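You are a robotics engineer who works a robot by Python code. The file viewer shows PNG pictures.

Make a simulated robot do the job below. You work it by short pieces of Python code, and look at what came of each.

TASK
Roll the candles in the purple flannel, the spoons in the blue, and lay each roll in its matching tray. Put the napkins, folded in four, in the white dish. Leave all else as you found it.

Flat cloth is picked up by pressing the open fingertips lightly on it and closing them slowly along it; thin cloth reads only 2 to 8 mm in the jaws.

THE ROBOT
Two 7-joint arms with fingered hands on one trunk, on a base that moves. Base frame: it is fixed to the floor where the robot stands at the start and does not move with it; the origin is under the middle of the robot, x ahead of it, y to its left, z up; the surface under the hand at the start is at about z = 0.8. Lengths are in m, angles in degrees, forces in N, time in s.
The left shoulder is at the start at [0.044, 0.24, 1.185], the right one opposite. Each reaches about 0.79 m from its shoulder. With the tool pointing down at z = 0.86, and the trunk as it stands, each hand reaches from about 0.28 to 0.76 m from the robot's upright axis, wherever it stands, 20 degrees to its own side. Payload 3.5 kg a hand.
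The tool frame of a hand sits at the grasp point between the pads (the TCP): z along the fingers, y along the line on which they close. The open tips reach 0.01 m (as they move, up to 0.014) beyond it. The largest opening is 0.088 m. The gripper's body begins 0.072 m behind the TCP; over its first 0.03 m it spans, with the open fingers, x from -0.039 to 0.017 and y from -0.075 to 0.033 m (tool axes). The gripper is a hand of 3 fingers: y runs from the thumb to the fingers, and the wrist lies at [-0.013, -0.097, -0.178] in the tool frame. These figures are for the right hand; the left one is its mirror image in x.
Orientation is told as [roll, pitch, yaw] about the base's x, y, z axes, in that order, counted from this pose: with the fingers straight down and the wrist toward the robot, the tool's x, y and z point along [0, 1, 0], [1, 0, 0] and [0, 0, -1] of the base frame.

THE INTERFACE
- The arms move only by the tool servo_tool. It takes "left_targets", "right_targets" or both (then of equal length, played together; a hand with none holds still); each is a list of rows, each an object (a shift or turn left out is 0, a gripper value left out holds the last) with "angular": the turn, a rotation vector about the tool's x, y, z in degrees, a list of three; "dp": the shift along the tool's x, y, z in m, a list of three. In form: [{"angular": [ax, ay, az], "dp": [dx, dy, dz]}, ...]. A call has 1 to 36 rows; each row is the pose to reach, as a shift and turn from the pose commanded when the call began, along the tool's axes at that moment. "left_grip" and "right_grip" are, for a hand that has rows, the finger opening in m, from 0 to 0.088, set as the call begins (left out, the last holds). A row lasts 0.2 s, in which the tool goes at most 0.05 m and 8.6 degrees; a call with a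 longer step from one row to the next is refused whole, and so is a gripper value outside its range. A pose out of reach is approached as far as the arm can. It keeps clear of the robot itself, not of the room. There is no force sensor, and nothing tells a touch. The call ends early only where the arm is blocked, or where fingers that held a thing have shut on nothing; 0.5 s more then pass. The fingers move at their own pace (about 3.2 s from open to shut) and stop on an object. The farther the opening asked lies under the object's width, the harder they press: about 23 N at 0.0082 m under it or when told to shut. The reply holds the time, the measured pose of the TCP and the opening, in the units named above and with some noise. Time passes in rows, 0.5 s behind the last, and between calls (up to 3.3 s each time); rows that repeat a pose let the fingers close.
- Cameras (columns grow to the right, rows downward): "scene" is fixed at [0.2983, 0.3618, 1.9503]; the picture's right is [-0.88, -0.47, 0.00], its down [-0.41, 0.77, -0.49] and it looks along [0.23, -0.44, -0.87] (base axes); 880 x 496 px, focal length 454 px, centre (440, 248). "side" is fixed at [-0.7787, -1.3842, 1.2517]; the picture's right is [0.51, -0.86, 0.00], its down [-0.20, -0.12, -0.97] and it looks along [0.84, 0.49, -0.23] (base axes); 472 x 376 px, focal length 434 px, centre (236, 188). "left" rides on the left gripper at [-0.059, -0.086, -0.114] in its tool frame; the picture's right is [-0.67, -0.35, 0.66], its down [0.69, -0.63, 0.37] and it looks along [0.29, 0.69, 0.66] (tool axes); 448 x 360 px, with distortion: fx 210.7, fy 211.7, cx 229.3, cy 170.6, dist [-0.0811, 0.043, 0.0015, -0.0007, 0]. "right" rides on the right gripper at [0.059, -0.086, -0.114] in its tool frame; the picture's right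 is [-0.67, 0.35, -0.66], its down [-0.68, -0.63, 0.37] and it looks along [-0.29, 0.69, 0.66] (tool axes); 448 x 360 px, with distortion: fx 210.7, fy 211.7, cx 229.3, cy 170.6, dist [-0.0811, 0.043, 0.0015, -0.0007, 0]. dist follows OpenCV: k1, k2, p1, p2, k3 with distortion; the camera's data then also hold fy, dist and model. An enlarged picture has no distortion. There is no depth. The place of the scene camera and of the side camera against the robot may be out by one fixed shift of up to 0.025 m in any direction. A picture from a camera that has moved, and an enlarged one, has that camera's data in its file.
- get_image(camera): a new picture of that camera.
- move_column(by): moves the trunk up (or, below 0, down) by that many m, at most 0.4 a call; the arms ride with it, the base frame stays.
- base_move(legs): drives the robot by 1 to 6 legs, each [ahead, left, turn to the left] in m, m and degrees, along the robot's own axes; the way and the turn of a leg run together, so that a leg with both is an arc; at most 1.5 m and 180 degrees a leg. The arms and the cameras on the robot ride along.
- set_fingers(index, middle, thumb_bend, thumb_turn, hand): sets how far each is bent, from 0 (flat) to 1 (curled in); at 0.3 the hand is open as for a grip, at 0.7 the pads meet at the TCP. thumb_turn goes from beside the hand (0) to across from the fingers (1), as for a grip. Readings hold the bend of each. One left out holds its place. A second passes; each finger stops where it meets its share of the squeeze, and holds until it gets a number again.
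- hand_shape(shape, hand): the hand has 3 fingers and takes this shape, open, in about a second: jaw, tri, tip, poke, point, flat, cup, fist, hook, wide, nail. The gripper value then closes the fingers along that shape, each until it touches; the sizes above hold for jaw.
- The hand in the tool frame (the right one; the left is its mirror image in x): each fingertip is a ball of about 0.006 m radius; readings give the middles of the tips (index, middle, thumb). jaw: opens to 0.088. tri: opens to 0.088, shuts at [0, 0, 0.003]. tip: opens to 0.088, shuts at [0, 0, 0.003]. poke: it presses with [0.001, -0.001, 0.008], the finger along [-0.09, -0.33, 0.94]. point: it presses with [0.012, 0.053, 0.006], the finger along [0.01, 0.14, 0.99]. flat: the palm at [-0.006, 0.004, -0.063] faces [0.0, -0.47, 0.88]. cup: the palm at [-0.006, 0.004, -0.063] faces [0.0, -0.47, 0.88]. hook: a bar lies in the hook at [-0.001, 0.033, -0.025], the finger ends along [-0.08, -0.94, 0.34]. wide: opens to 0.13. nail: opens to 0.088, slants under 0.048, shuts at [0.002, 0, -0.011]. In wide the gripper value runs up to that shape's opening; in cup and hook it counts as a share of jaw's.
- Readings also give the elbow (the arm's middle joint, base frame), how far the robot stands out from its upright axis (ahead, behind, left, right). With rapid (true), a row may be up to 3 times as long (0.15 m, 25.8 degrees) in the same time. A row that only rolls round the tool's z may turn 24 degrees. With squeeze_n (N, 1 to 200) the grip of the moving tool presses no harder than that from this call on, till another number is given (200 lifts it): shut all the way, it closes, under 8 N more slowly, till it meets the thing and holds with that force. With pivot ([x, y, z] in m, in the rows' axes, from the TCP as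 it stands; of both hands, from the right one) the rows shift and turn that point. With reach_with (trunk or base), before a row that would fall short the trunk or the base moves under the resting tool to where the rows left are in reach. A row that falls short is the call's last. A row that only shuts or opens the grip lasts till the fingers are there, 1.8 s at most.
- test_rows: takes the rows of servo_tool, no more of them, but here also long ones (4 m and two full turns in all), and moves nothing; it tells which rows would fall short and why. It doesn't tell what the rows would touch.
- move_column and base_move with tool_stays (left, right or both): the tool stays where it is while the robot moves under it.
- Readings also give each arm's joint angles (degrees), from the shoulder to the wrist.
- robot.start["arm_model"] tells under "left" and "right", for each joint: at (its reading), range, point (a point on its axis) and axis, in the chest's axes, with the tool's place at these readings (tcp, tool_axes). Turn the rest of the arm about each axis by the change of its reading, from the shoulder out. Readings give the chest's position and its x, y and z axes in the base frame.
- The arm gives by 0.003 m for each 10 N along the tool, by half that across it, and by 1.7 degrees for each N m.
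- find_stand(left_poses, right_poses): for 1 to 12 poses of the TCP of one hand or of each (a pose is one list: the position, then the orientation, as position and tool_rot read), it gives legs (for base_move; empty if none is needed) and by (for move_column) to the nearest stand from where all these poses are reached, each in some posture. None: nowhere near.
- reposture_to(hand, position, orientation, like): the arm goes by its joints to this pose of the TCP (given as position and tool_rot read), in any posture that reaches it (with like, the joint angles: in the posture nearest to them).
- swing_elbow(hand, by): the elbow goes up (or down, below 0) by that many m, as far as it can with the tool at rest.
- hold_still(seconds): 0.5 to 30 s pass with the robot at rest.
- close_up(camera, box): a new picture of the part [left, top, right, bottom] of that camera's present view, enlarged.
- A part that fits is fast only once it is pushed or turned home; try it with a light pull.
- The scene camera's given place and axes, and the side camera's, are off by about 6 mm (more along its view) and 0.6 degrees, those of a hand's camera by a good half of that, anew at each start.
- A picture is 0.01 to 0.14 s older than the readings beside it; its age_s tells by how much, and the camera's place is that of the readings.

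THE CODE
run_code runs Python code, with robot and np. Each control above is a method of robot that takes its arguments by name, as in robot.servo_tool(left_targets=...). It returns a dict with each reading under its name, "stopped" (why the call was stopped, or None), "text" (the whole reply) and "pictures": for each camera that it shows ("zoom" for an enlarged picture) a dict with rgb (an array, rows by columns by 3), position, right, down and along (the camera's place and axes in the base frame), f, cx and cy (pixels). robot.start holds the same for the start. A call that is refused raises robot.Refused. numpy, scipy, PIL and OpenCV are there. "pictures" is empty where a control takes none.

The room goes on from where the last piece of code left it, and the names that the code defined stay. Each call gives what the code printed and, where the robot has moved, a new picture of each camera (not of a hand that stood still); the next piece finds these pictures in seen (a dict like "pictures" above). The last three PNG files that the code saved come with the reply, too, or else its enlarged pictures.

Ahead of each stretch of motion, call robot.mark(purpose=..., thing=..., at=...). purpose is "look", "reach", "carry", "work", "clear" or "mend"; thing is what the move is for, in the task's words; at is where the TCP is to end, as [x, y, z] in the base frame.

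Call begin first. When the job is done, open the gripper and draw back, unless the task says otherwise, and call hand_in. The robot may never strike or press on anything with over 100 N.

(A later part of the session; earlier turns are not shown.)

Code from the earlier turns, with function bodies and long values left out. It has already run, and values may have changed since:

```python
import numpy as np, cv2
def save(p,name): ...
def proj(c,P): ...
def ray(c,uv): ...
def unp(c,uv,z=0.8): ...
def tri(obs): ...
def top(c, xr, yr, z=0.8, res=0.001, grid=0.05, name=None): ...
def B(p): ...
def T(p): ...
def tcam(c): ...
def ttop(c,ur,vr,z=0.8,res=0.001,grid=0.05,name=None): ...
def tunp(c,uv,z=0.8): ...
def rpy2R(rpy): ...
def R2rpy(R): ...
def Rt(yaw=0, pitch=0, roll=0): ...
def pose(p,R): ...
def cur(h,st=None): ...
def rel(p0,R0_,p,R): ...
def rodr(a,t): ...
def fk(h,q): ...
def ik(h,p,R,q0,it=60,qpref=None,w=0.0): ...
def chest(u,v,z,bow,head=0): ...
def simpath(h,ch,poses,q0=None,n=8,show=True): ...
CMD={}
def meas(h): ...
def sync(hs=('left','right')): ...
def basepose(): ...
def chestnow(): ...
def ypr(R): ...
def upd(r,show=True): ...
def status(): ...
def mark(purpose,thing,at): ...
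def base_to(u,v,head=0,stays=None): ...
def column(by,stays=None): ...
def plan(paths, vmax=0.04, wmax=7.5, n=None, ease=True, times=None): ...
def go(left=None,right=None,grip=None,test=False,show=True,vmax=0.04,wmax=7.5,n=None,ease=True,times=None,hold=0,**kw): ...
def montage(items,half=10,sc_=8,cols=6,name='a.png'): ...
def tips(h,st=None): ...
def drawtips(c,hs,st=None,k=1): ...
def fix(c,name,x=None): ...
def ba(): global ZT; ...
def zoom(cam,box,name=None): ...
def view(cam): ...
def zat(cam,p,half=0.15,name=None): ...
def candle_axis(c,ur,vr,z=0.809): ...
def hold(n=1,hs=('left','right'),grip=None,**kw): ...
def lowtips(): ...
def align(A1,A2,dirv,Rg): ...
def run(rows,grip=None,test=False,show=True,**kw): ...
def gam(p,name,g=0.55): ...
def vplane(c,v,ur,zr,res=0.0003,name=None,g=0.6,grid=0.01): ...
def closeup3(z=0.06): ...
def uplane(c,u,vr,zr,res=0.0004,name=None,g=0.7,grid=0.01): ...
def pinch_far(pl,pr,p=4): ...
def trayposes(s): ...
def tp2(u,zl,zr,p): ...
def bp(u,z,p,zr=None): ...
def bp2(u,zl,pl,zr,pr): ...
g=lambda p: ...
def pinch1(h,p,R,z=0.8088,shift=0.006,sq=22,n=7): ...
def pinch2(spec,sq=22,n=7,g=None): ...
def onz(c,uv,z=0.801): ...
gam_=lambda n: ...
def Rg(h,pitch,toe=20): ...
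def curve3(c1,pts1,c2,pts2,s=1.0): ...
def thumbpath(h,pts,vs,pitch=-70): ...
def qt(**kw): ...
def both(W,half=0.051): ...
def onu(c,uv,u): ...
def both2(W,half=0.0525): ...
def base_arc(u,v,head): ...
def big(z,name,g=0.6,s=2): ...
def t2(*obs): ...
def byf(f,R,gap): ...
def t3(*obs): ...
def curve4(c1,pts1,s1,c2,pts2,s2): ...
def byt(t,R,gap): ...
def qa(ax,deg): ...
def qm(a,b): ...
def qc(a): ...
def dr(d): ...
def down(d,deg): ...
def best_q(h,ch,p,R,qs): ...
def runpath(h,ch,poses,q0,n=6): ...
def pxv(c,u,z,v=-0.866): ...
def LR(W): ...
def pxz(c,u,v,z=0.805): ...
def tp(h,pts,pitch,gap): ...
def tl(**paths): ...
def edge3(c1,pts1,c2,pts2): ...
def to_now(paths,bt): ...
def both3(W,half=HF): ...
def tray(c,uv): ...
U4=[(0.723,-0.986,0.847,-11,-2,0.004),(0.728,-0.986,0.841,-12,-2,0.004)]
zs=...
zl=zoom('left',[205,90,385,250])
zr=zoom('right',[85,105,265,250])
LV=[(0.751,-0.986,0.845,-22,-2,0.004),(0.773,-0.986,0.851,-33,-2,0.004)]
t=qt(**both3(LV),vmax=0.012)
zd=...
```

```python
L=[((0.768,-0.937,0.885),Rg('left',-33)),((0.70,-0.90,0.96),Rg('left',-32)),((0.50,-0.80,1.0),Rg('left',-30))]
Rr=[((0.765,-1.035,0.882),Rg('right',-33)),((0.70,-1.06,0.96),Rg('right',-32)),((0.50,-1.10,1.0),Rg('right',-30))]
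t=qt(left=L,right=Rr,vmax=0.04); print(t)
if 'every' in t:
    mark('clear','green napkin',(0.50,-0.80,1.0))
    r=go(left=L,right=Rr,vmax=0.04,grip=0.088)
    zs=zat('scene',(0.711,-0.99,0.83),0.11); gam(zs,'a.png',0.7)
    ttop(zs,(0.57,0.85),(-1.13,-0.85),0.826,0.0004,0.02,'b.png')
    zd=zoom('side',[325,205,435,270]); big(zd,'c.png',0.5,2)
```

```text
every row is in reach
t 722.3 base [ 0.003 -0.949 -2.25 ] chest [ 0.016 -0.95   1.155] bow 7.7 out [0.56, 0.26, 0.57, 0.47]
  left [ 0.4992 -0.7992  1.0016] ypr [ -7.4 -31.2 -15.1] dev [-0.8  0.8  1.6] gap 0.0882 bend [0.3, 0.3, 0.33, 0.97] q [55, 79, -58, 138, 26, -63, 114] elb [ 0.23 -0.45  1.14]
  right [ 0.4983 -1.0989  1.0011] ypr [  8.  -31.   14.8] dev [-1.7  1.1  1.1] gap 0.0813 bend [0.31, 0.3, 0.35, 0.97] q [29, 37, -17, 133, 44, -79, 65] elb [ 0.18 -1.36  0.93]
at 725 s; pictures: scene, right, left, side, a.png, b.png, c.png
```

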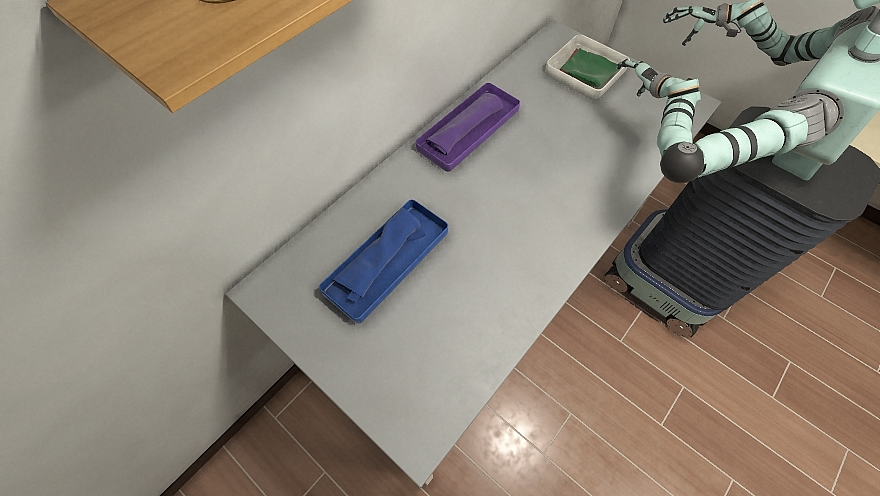

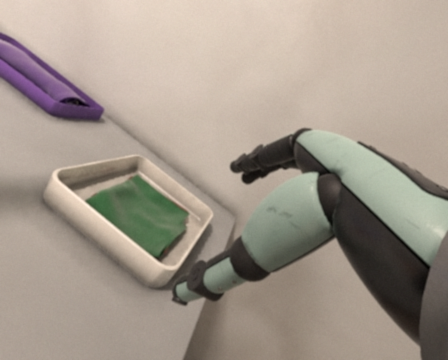

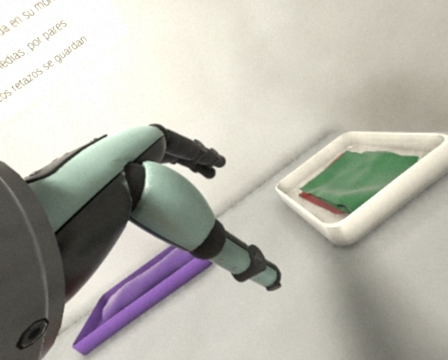

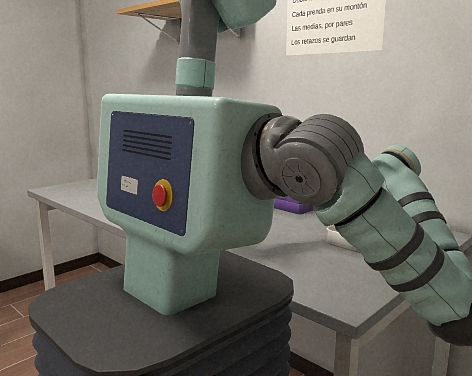

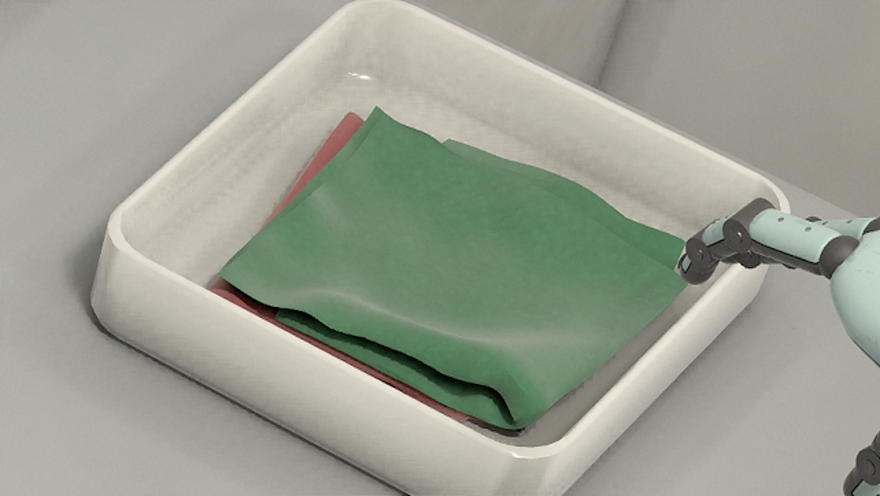

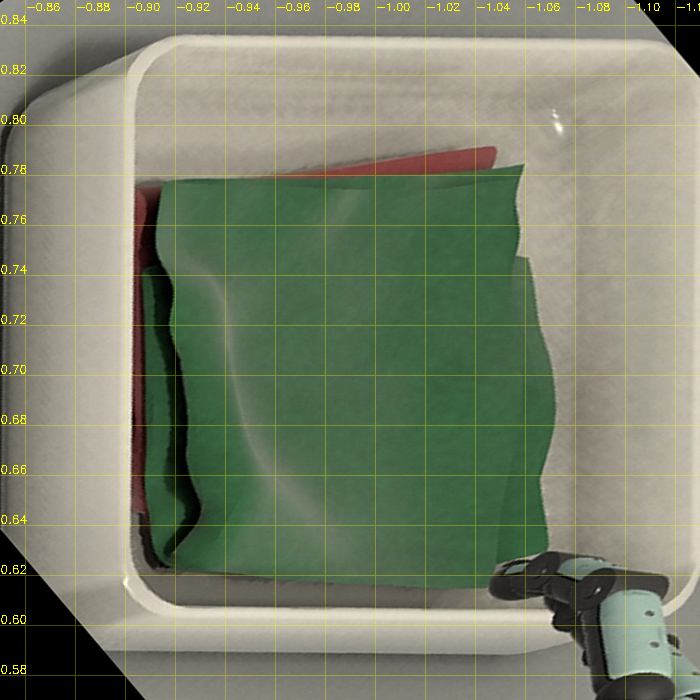

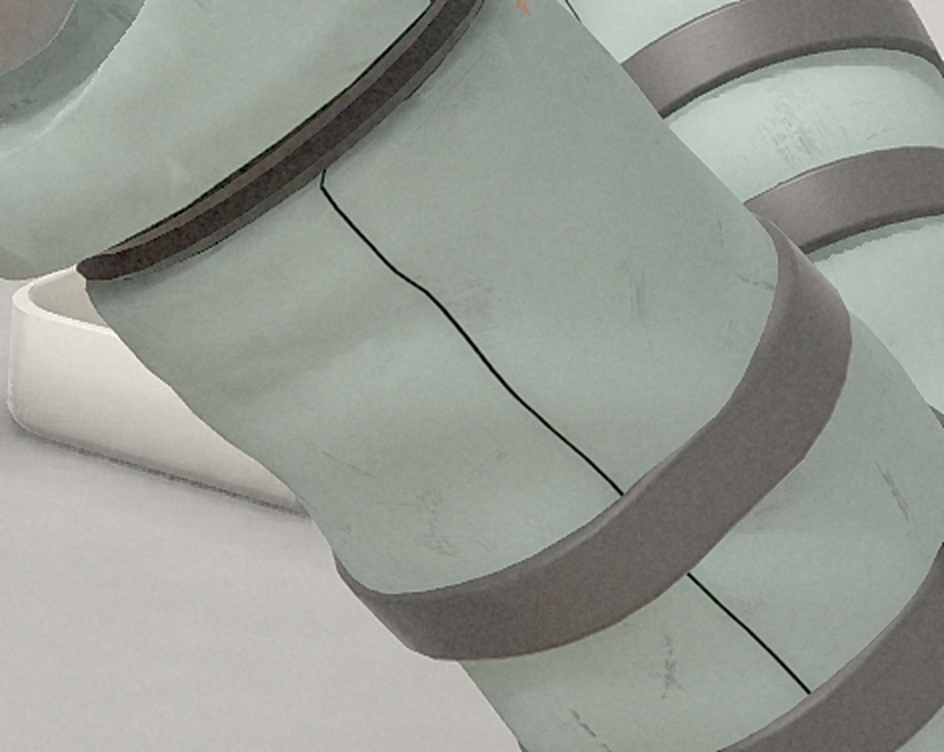

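```python
zr=zoom('right',[70,155,210,268]); big(zr,'a.png',0.55,2)
zl=zoom('left',[290,125,430,238]); big(zl,'b.png',0.6,2)
zs=zoom('scene',[556,44,626,90]); gam(zs,'c.png',0.6)
```

```text
at 729 s; pictures: a.png, b.png, c.png
```

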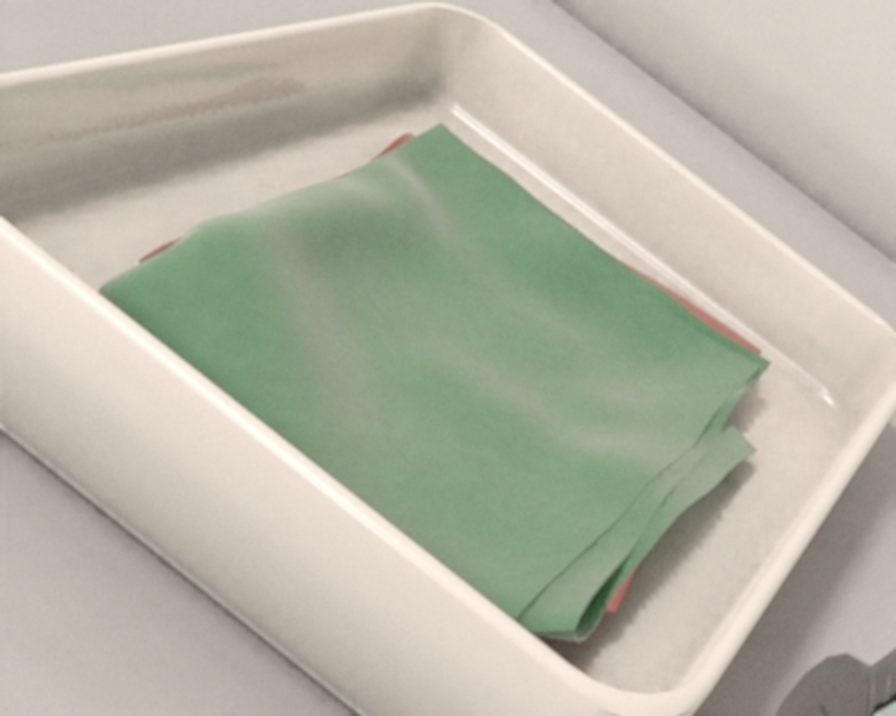

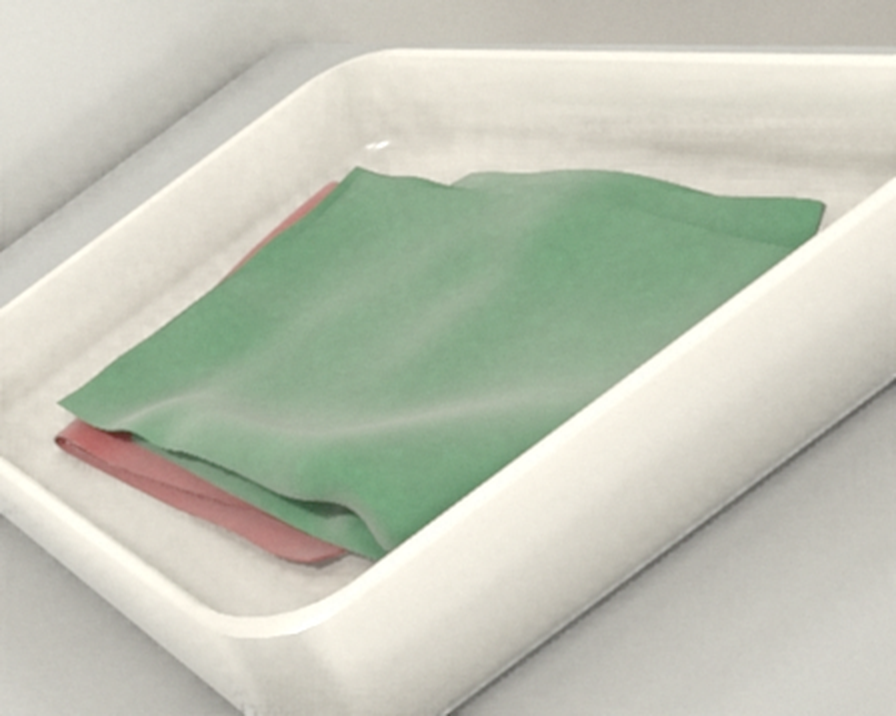

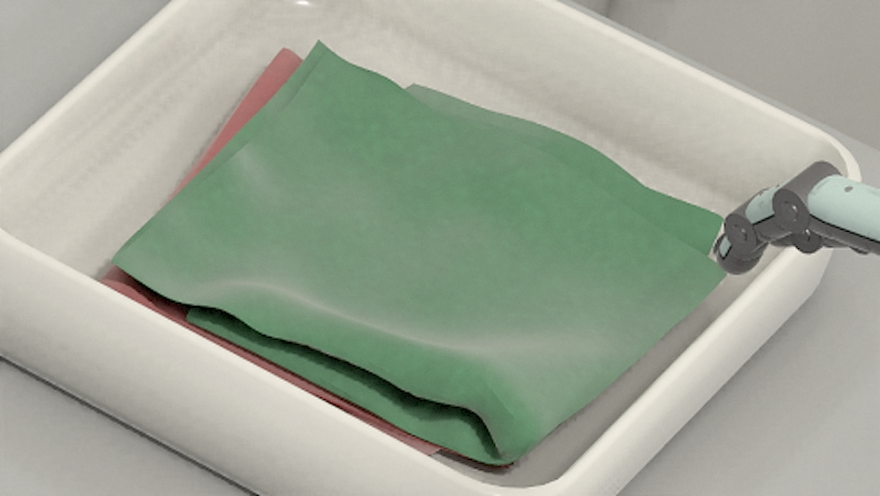

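```python
def tt(r=None,l=None,s=None):
    o=[]
    if r: o.append((zr,(r[0]/2,r[1]/2)))
    if l: o.append((zl,(l[0]/2,l[1]/2)))
    if s: o.append((zs,s))
    p,e=tri(o); return T(p).round(4).tolist(),np.round(e,4).tolist()
print('L3 corner',tt((770,362),(357,166),(319,39)))
print('L2 corner',tt((756,450),(470,172),(413,84)))
print('top crease corner',tt((442,124),(57,403),(111,263)))
print('second crease right',tt((580,636),(824,203),(722,215)))
print('lower crease end',tt(None,(130,432),(187,318)))
print('red left far',tt((407,134),(55,440)))
def edgez(c1,pts1,c2,pts2):
    P2=np.array(pts2,float); out=[]
    for p in pts1:
        best=None
        for z in np.arange(0.805,0.85,0.0005):
            q=onz(c1,p,z); uv=proj(tcam(c2),q)
            d=min(np.linalg.norm(uv-(a+(b-a)*np.clip((uv-a)@(b-a)/((b-a)@(b-a)),0,1))) for a,b in zip(P2[:-1],P2[1:]))
            if best is None or d<best[0]: best=(round(float(d),1),q.tolist())
        out.append(best)
    return out
print('L4 right edge')
for b in edgez(zr,[(x/2,y/2) for x,y in[(520,618),(570,565),(620,520),(650,482),(690,448),(725,400)]],zs,[(725,277),(650,230),(590,190),(530,157),(470,122),(405,92),(360,68),(319,45)]): print(b)
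print('left tube edge')
for b in edgez(zr,[(x/2,y/2) for x,y in[(180,238),(220,216),(280,196),(330,180)]],zs,[(200,308),(240,320),(270,334),(330,355),(400,388),(470,408),(490,430)]): print(b)
```

```text
L3 corner ([0.7848, -1.0619, 0.8232], [0.0009, 0.001, 0.0014])
L2 corner ([0.7526, -1.0774, 0.8124], [0.0008, 0.0006, 0.001])
top crease corner ([0.7775, -0.9169, 0.8234], [0.0006, 0.0008, 0.0007])
second crease right ([0.6313, -1.0735, 0.8211], [0.0013, 0.001, 0.0022])
lower crease end ([0.7498, -0.9258, 0.8118], [0.0008, 0.0008])
red left far ([0.7741, -0.9086, 0.8135], [0.0003, 0.0003])
L4 right edge
(0.7, [0.6292, -1.0583, 0.815])
(0.3, [0.6508, -1.0585, 0.8175])
(0.2, [0.6737, -1.0602, 0.8195])
(0.6, [0.692, -1.0593, 0.8215])
(0.5, [0.7168, -1.061, 0.8215])
(0.6, [0.7474, -1.0588, 0.823])
left tube edge
(0.9, [0.6455, -0.9278, 0.8285])
(0.6, [0.6626, -0.9248, 0.8275])
(0.6, [0.6875, -0.9238, 0.8255])
(0.9, [0.7103, -0.9233, 0.824])
at 729 s; pictures: none, as the robot has not moved
```

```python
mark('mend','green napkin',(0.705,-0.934,0.84))
try:
    r=robot.hand_shape(shape='poke',hand='both'); upd(r,False)
except robot.Refused as e:
    print('refused',e)
    for h in('left','right'):
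        r=robot.hand_shape(shape='poke',hand=h); upd(r,False)
off={}
for h in('left','right'):
    p,R=meas(h); tl_=(R.T@(T(tips(h))-p).T).T; print(h,tl_.round(4)); off[h]=tl_[np.argmax(tl_[:,2])]
def pk(h,p,pitch=-24):
    R=Rg(h,pitch); return (np.array(p)+np.array([0,0,0.006])-R@off[h],R)
L=[pk('left',(0.66,-0.905,0.92),-27),pk('left',(0.707,-0.934,0.86)),pk('left',(0.707,-0.934,0.833))]
Rr=[pk('right',(0.66,-1.06,0.92),-27),pk('right',(0.707,-1.042,0.857)),pk('right',(0.707,-1.042,0.828))]
print(qt(left=L,right=Rr,vmax=0.035)); print(tl(left=L+[pk('left',(0.67,-0.934,0.818))],right=Rr+[pk('right',(0.67,-1.042,0.814))]))
```

```text
refused no such shape or hand
left [[-0.0017  0.0011  0.0027]
 [ 0.0076 -0.0038 -0.0401]
 [-0.0045 -0.0034 -0.0341]]
right [[ 0.0007  0.006   0.004 ]
 [-0.0079 -0.0031 -0.0381]
 [ 0.0104  0.0024 -0.0328]]
every row is in reach
every row is in reach
left fingertips at the last pose, as now bent (base frame): [[0.445, -1.06, 0.825], [0.434, -1.033, 0.858], [0.43, -1.046, 0.856]]
right fingertips at the last pose, as now bent (base frame): [[0.421, -1.164, 0.821], [0.395, -1.182, 0.852], [0.402, -1.164, 0.854]]
at 733 s; pictures: scene, right, left, side
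```

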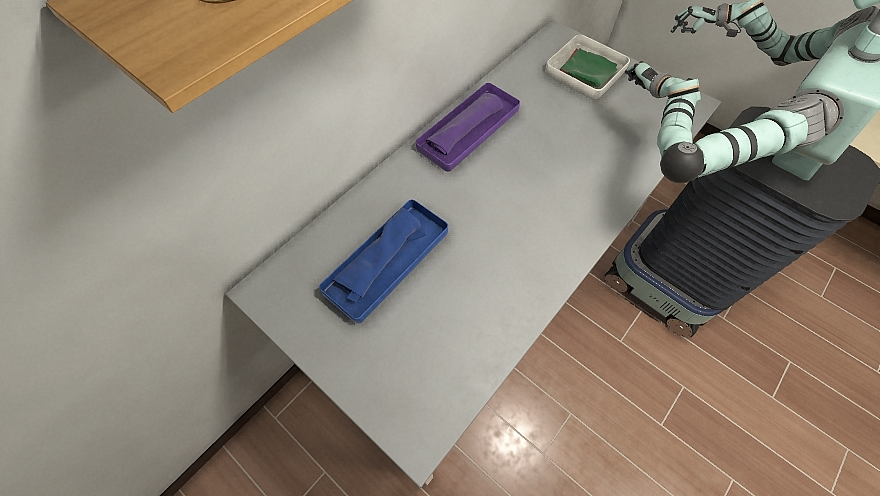

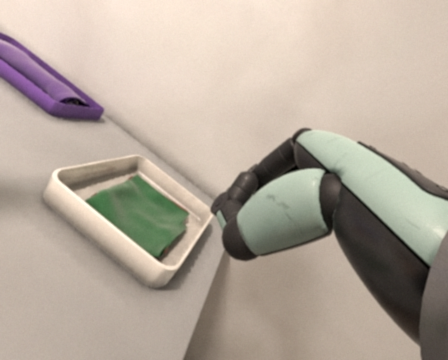

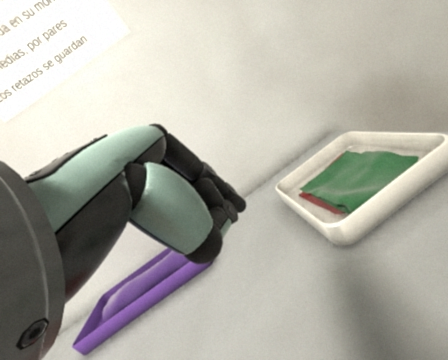

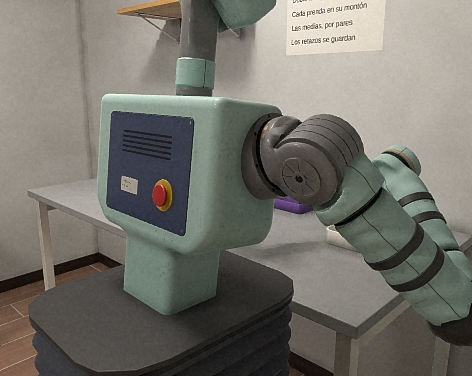

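```python
off['right']=np.array([0.0017,0.0011,0.0027])
L=[pk('left',(0.665,-0.905,0.925),-22),pk('left',(0.712,-0.933,0.862),-16),pk('left',(0.713,-0.934,0.829),-16)]
Rr=[pk('right',(0.665,-1.06,0.925),-22),pk('right',(0.712,-1.042,0.859),-16),pk('right',(0.713,-1.042,0.826),-16)]
t=qt(left=L,right=Rr,vmax=0.035); print(t)
if 'every' in t:
    mark('mend','green napkin',tuple(L[-1][0]))
    r=go(left=L,right=Rr,vmax=0.035,times=[6,3,2.2])
    print(T(tips('left')).round(4)[0],T(tips('right')).round(4)[0])
    cl=view('left'); big(cl,'a.png',0.55,2)
    cr=view('right'); big(cr,'b.png',0.55,2)
    zd=zoom('side',[350,212,430,262]); big(zd,'c.png',0.5,2)
```

```text
every row is in reach
t 736.4 base [ 0.003 -0.949 -2.25 ] chest [ 0.018 -0.95   1.155] bow 7.8 out [0.74, 0.26, 0.36, 0.34]
  left [ 0.7121 -0.9305  0.8377] ypr [ -7.1 -17.  -16.7] dev [0.4 0.9 1. ] gap 0.0 bend [0.71, 0.93, 1.0, 1.0] q [74, 28, -75, 56, 40, -30, 82] elb [ 0.36 -0.68  1.06]
  right [ 0.7117 -1.0443  0.8344] ypr [  7.  -16.9  16.9] dev [0.  0.3 0.7] gap 0.0 bend [0.71, 0.93, 1.0, 1.0] q [58, 18, -31, 52, 47, -40, 33] elb [ 0.31 -1.23  0.99]
[ 0.7134 -0.9331  0.836 ] [ 0.7131 -1.0409  0.8324]
at 736 s; pictures: scene, right, left, side, a.png, b.png, c.png
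```

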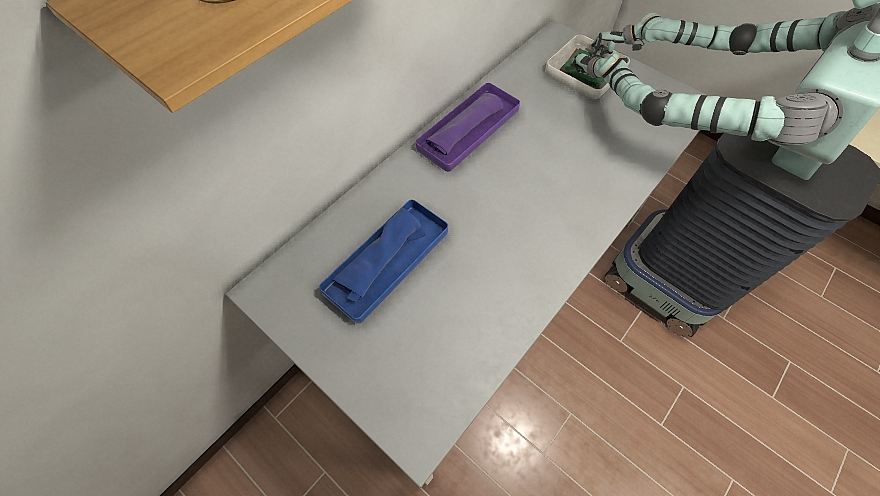

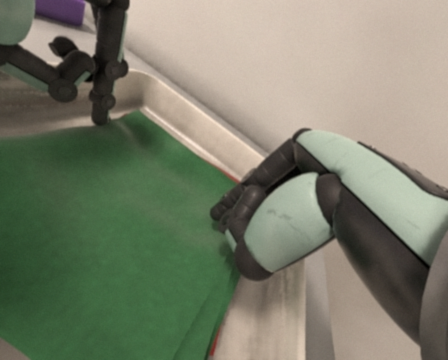

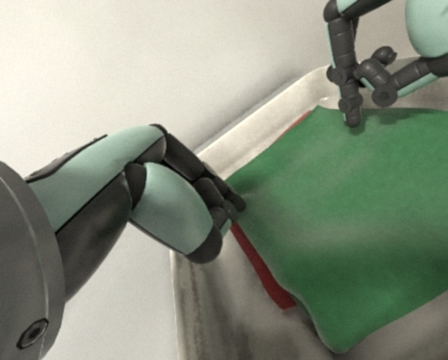

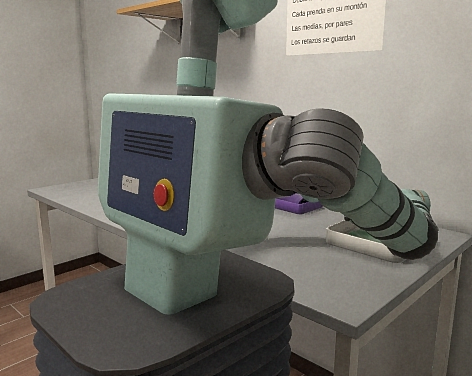

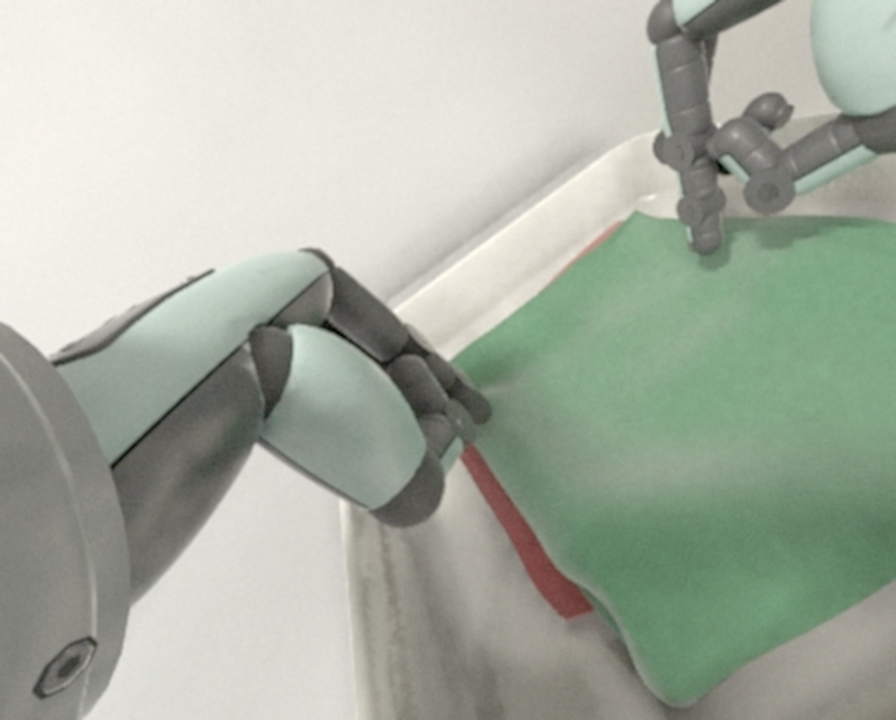

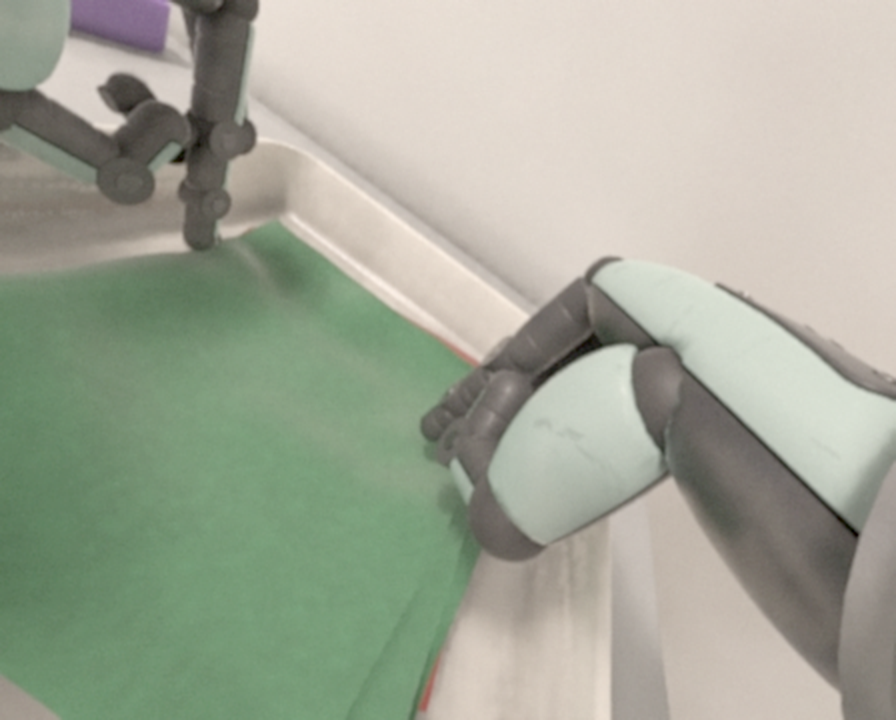

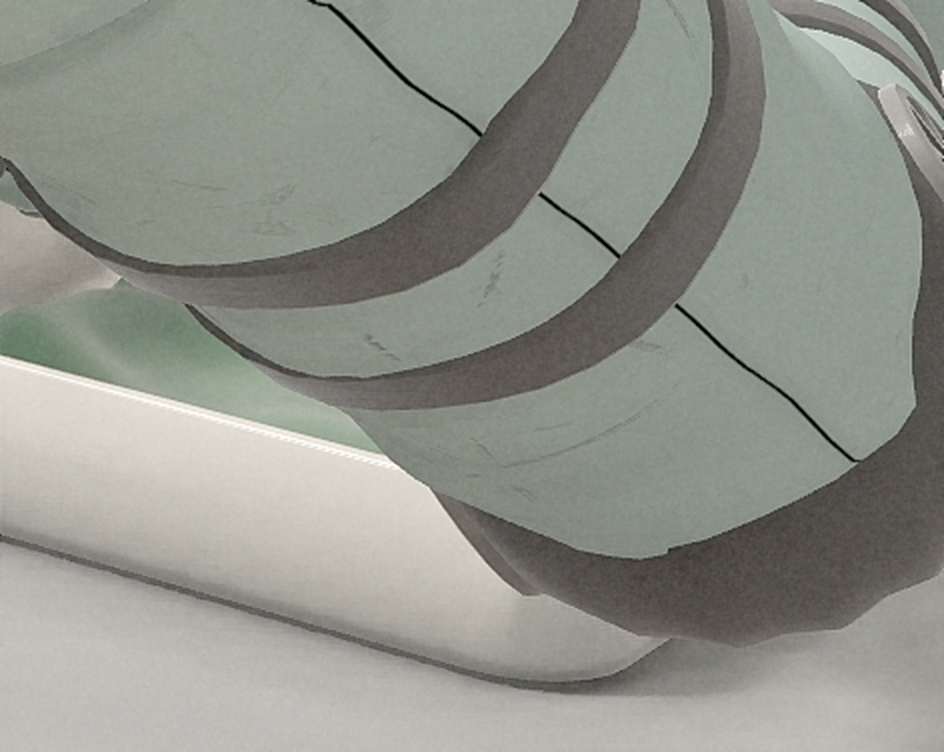

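```python
L=[pk('left',(0.713,-0.934,0.8175),-16),pk('left',(0.698,-0.934,0.817),-16)]
Rr=[pk('right',(0.713,-1.042,0.814),-16),pk('right',(0.698,-1.042,0.8135),-16)]
mark('mend','green napkin',tuple(L[-1][0]))
r=go(left=L,right=Rr,times=[2,3],n=6)
print(T(tips('left')).round(4)[0],T(tips('right')).round(4)[0])
cl=view('left'); big(cl,'a.png',0.55,2)
cr=view('right'); big(cr,'b.png',0.55,2)
zs=zoom('scene',[556,44,626,90]); gam(zs,'c.png',0.6)
```

```text
t 737.8 base [ 0.003 -0.949 -2.25 ] chest [ 0.017 -0.95   1.155] bow 7.8 out [0.73, 0.26, 0.36, 0.35]
  left [ 0.6971 -0.9308  0.8261] ypr [ -7.2 -17.  -16.8] dev [0.4 0.6 1.4] gap 0.0 bend [0.71, 0.93, 1.0, 1.0] q [70, 29, -72, 61, 35, -33, 85] elb [ 0.36 -0.67  1.05]
  right [ 0.6962 -1.0438  0.8223] ypr [  7.  -17.   16.9] dev [-0.5  0.8  1.1] gap 0.0 bend [0.71, 0.93, 1.0, 1.0] q [55, 18, -31, 57, 44, -40, 36] elb [ 0.3  -1.24  0.97]
[ 0.6984 -0.9334  0.8244] [ 0.6977 -1.0404  0.8203]
at 738 s; pictures: scene, right, left, side, a.png, b.png, c.png
```

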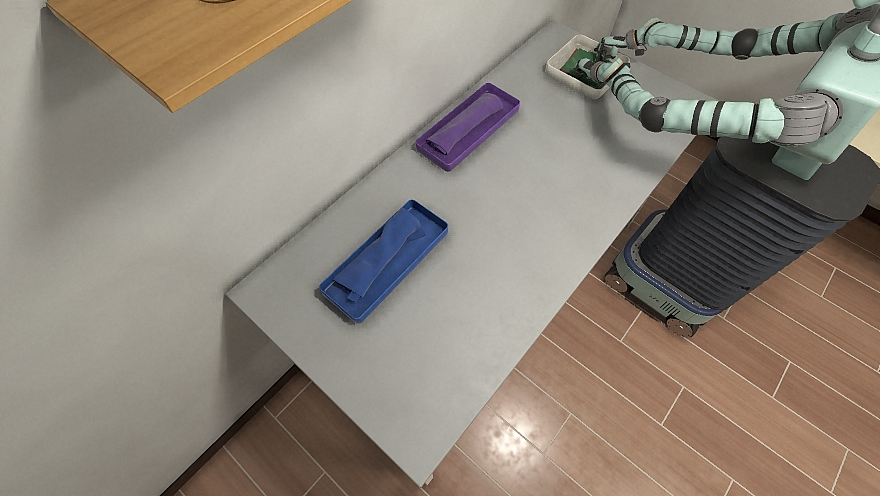

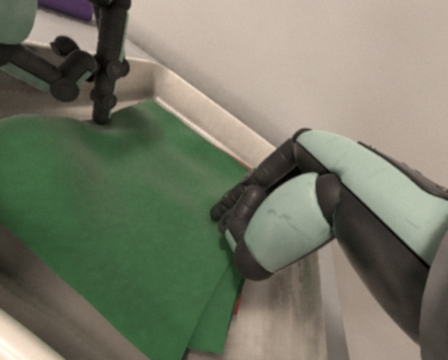

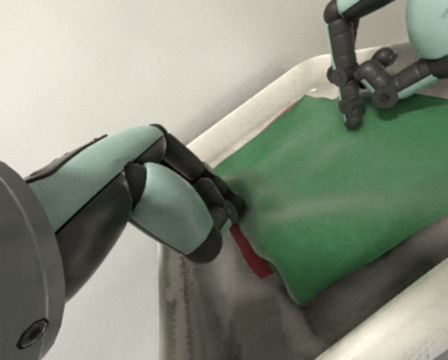

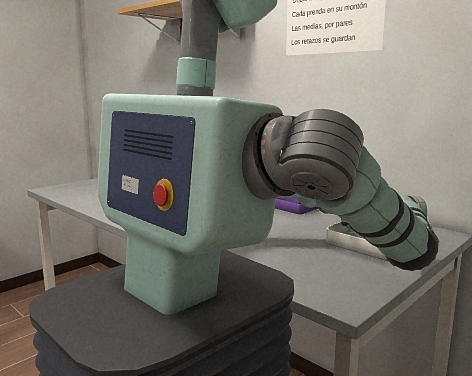

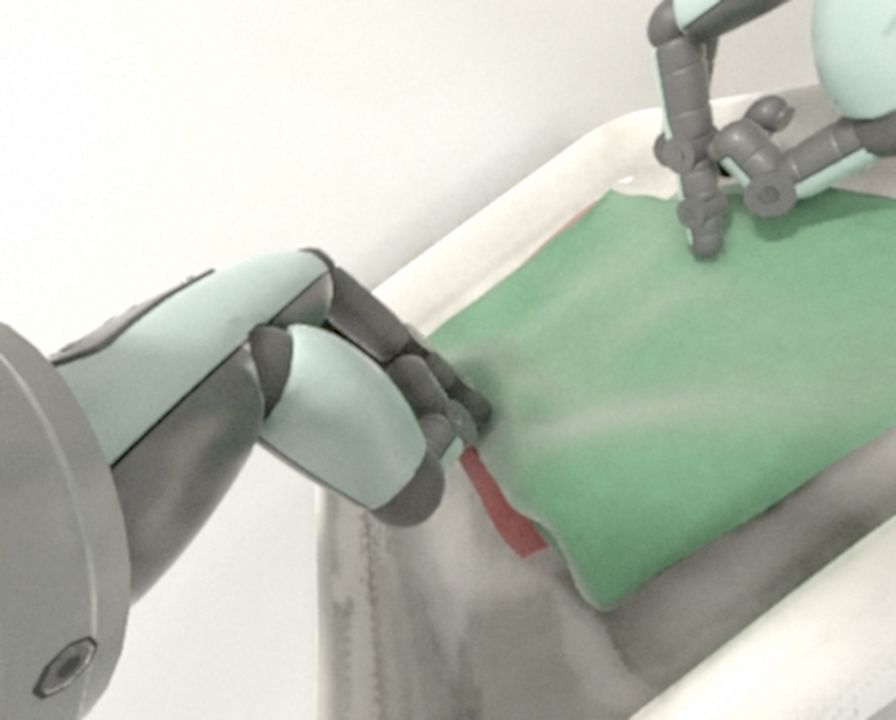

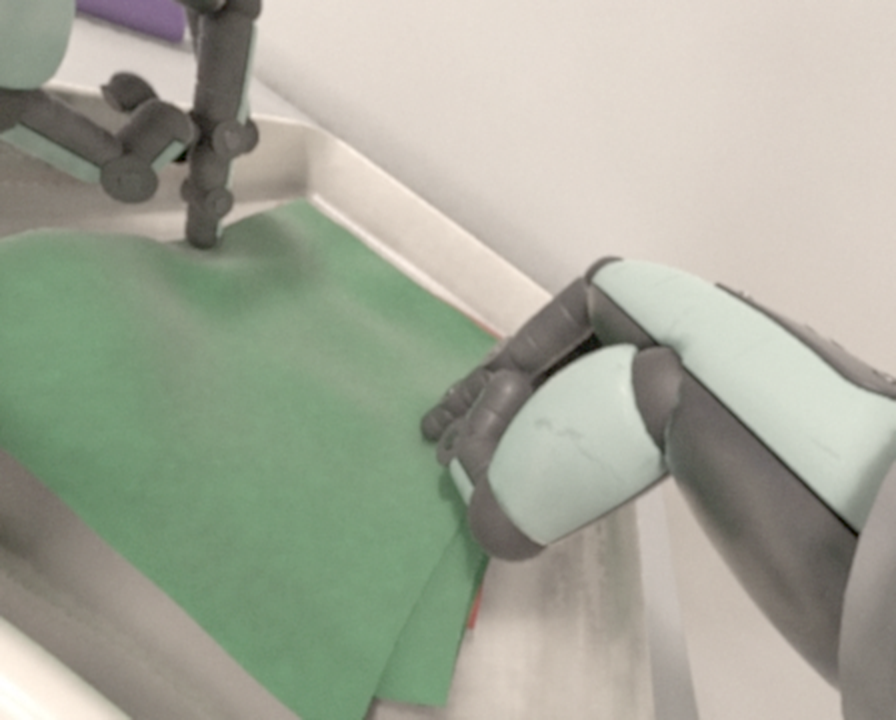

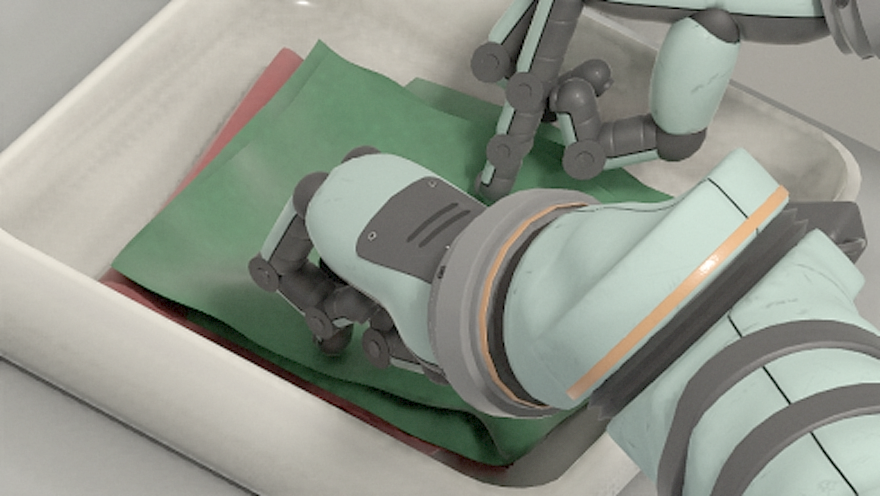

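```python
L=[pk('left',(0.698,-0.935,0.8105),-16),pk('left',(0.685,-0.935,0.8100),-16)]
Rr=[pk('right',(0.698,-1.041,0.8095),-16),pk('right',(0.685,-1.041,0.809),-16)]
mark('mend','green napkin',tuple(L[-1][0]))
r=go(left=L,right=Rr,times=[2,3],n=5)
print(T(tips('left')).round(4)[0],T(tips('right')).round(4)[0])
cl=view('left'); big(cl,'a.png',0.55,2)
cr=view('right'); big(cr,'b.png',0.55,2)
zs=zoom('scene',[556,44,626,90]); gam(zs,'c.png',0.6)
```

```text
t 739.3 base [ 0.003 -0.949 -2.25 ] chest [ 0.018 -0.95   1.154] bow 7.9 out [0.72, 0.26, 0.37, 0.36]
  left [ 0.6839 -0.9321  0.8189] ypr [ -7.2 -17.  -16.8] dev [0.3 0.3 1.2] gap 0.0 bend [0.71, 0.93, 1.0, 1.0] q [69, 30, -72, 65, 32, -35, 90] elb [ 0.35 -0.66  1.04]
  right [ 0.6833 -1.0431  0.8181] ypr [  7.  -16.9  16.9] dev [-0.4  0.5  1.4] gap 0.0 bend [0.71, 0.93, 1.0, 1.0] q [52, 19, -30, 62, 42, -43, 38] elb [ 0.29 -1.24  0.96]
[ 0.6853 -0.9347  0.8172] [ 0.6835 -1.0398  0.8149]
at 739 s; pictures: scene, right, left, side, a.png, b.png, c.png
```

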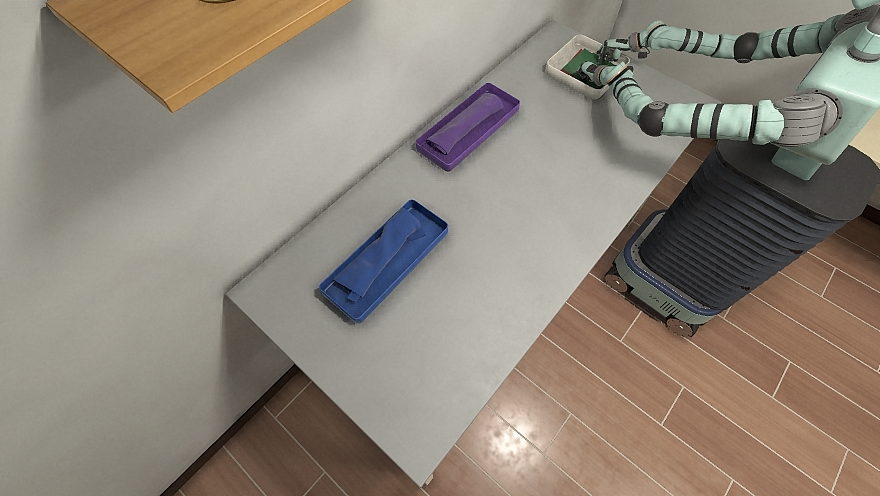

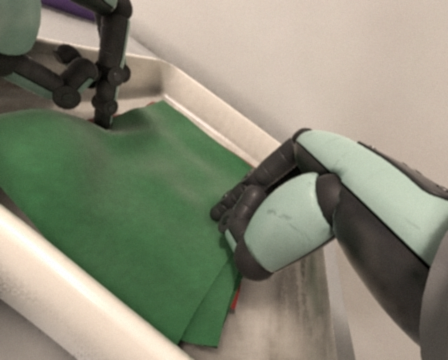

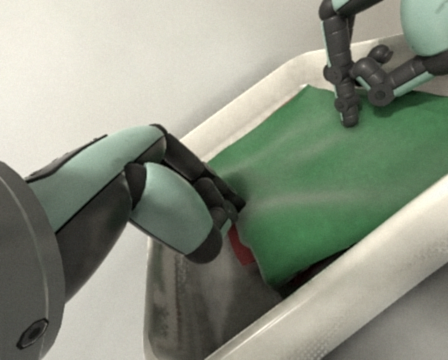

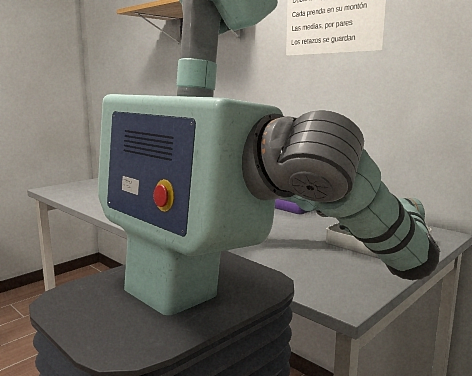

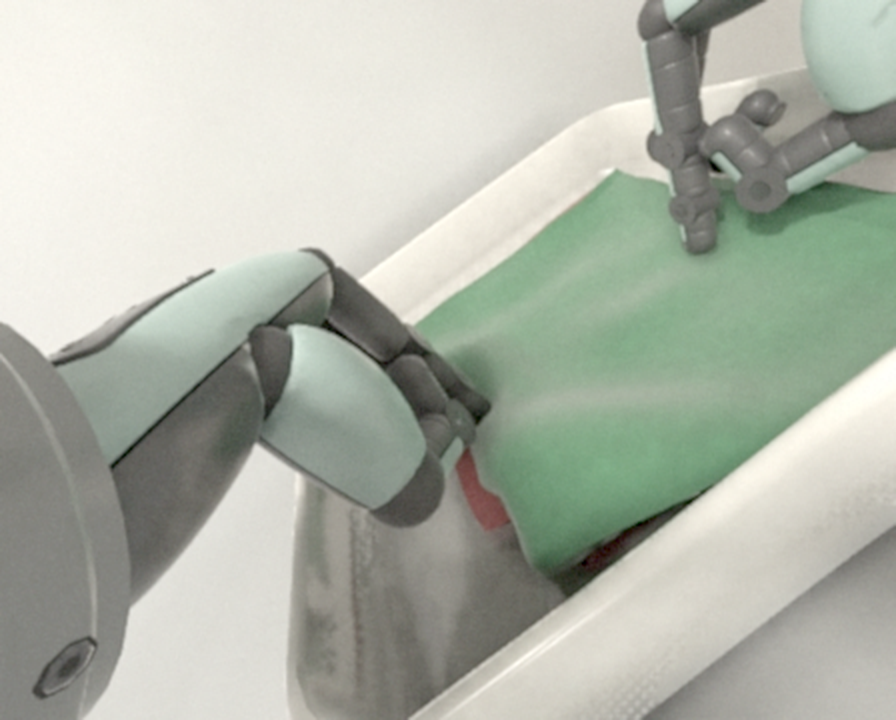

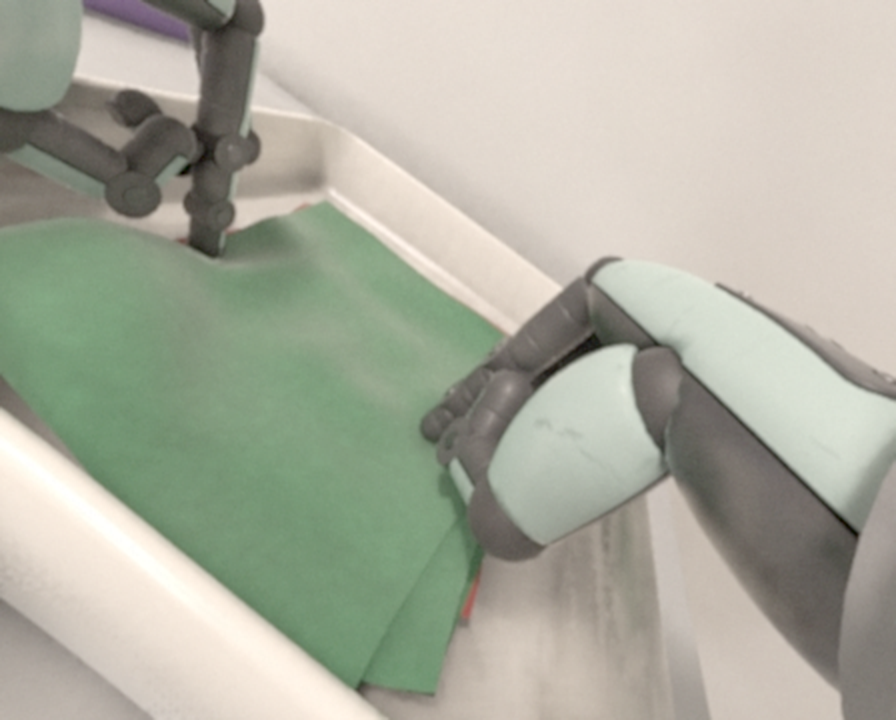

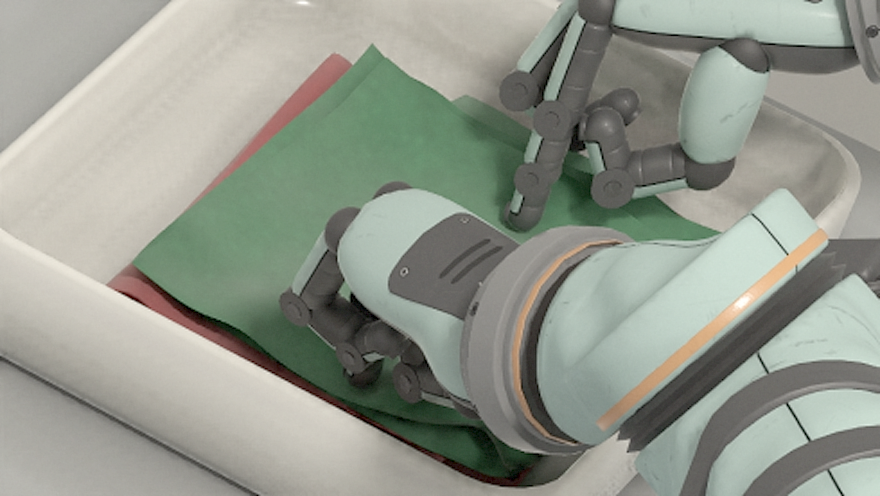

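```python
L=[pk('left',(0.686,-0.935,0.84),-16),pk('left',(0.665,-0.915,0.93),-22),((0.48,-0.78,1.0),Rg('left',-30))]
Rr=[pk('right',(0.686,-1.041,0.84),-16),pk('right',(0.665,-1.055,0.93),-22),((0.49,-1.10,1.0),Rg('right',-30))]
t=qt(left=L,right=Rr,vmax=0.04,times=[2,2.5,6]); print(t)
if 'every' in t:
    mark('clear','green napkin',(0.48,-0.78,1.0))
    r=go(left=L,right=Rr,vmax=0.04,times=[2,2.5,6])
    zs=zat('scene',(0.711,-0.99,0.83),0.11); gam(zs,'a.png',0.7)
    ttop(zs,(0.57,0.85),(-1.13,-0.85),0.82,0.0004,0.02,'b.png')
    zr=zoom('right',[60,150,210,270]); big(zr,'c.png',0.55,2)
```

```text
every row is in reach
t 742.2 base [ 0.003 -0.949 -2.25 ] chest [ 0.016 -0.95   1.154] bow 7.8 out [0.52, 0.26, 0.58, 0.47]
  left [ 0.4795 -0.7789  1.0009] ypr [ -7.8 -31.  -14.9] dev [-0.5  1.1  0.9] gap 0.0 bend [0.71, 0.93, 1.0, 1.0] q [49, 85, -54, 142, 24, -60, 114] elb [ 0.2  -0.44  1.15]
  right [ 0.4891 -1.0992  1.0016] ypr [  7.6 -30.9  15. ] dev [-0.9  0.8  1.6] gap 0.0 bend [0.71, 0.93, 1.0, 1.0] q [28, 37, -16, 135, 44, -81, 66] elb [ 0.18 -1.36  0.93]
at 742 s; pictures: scene, right, left, side, a.png, b.png, c.png
```

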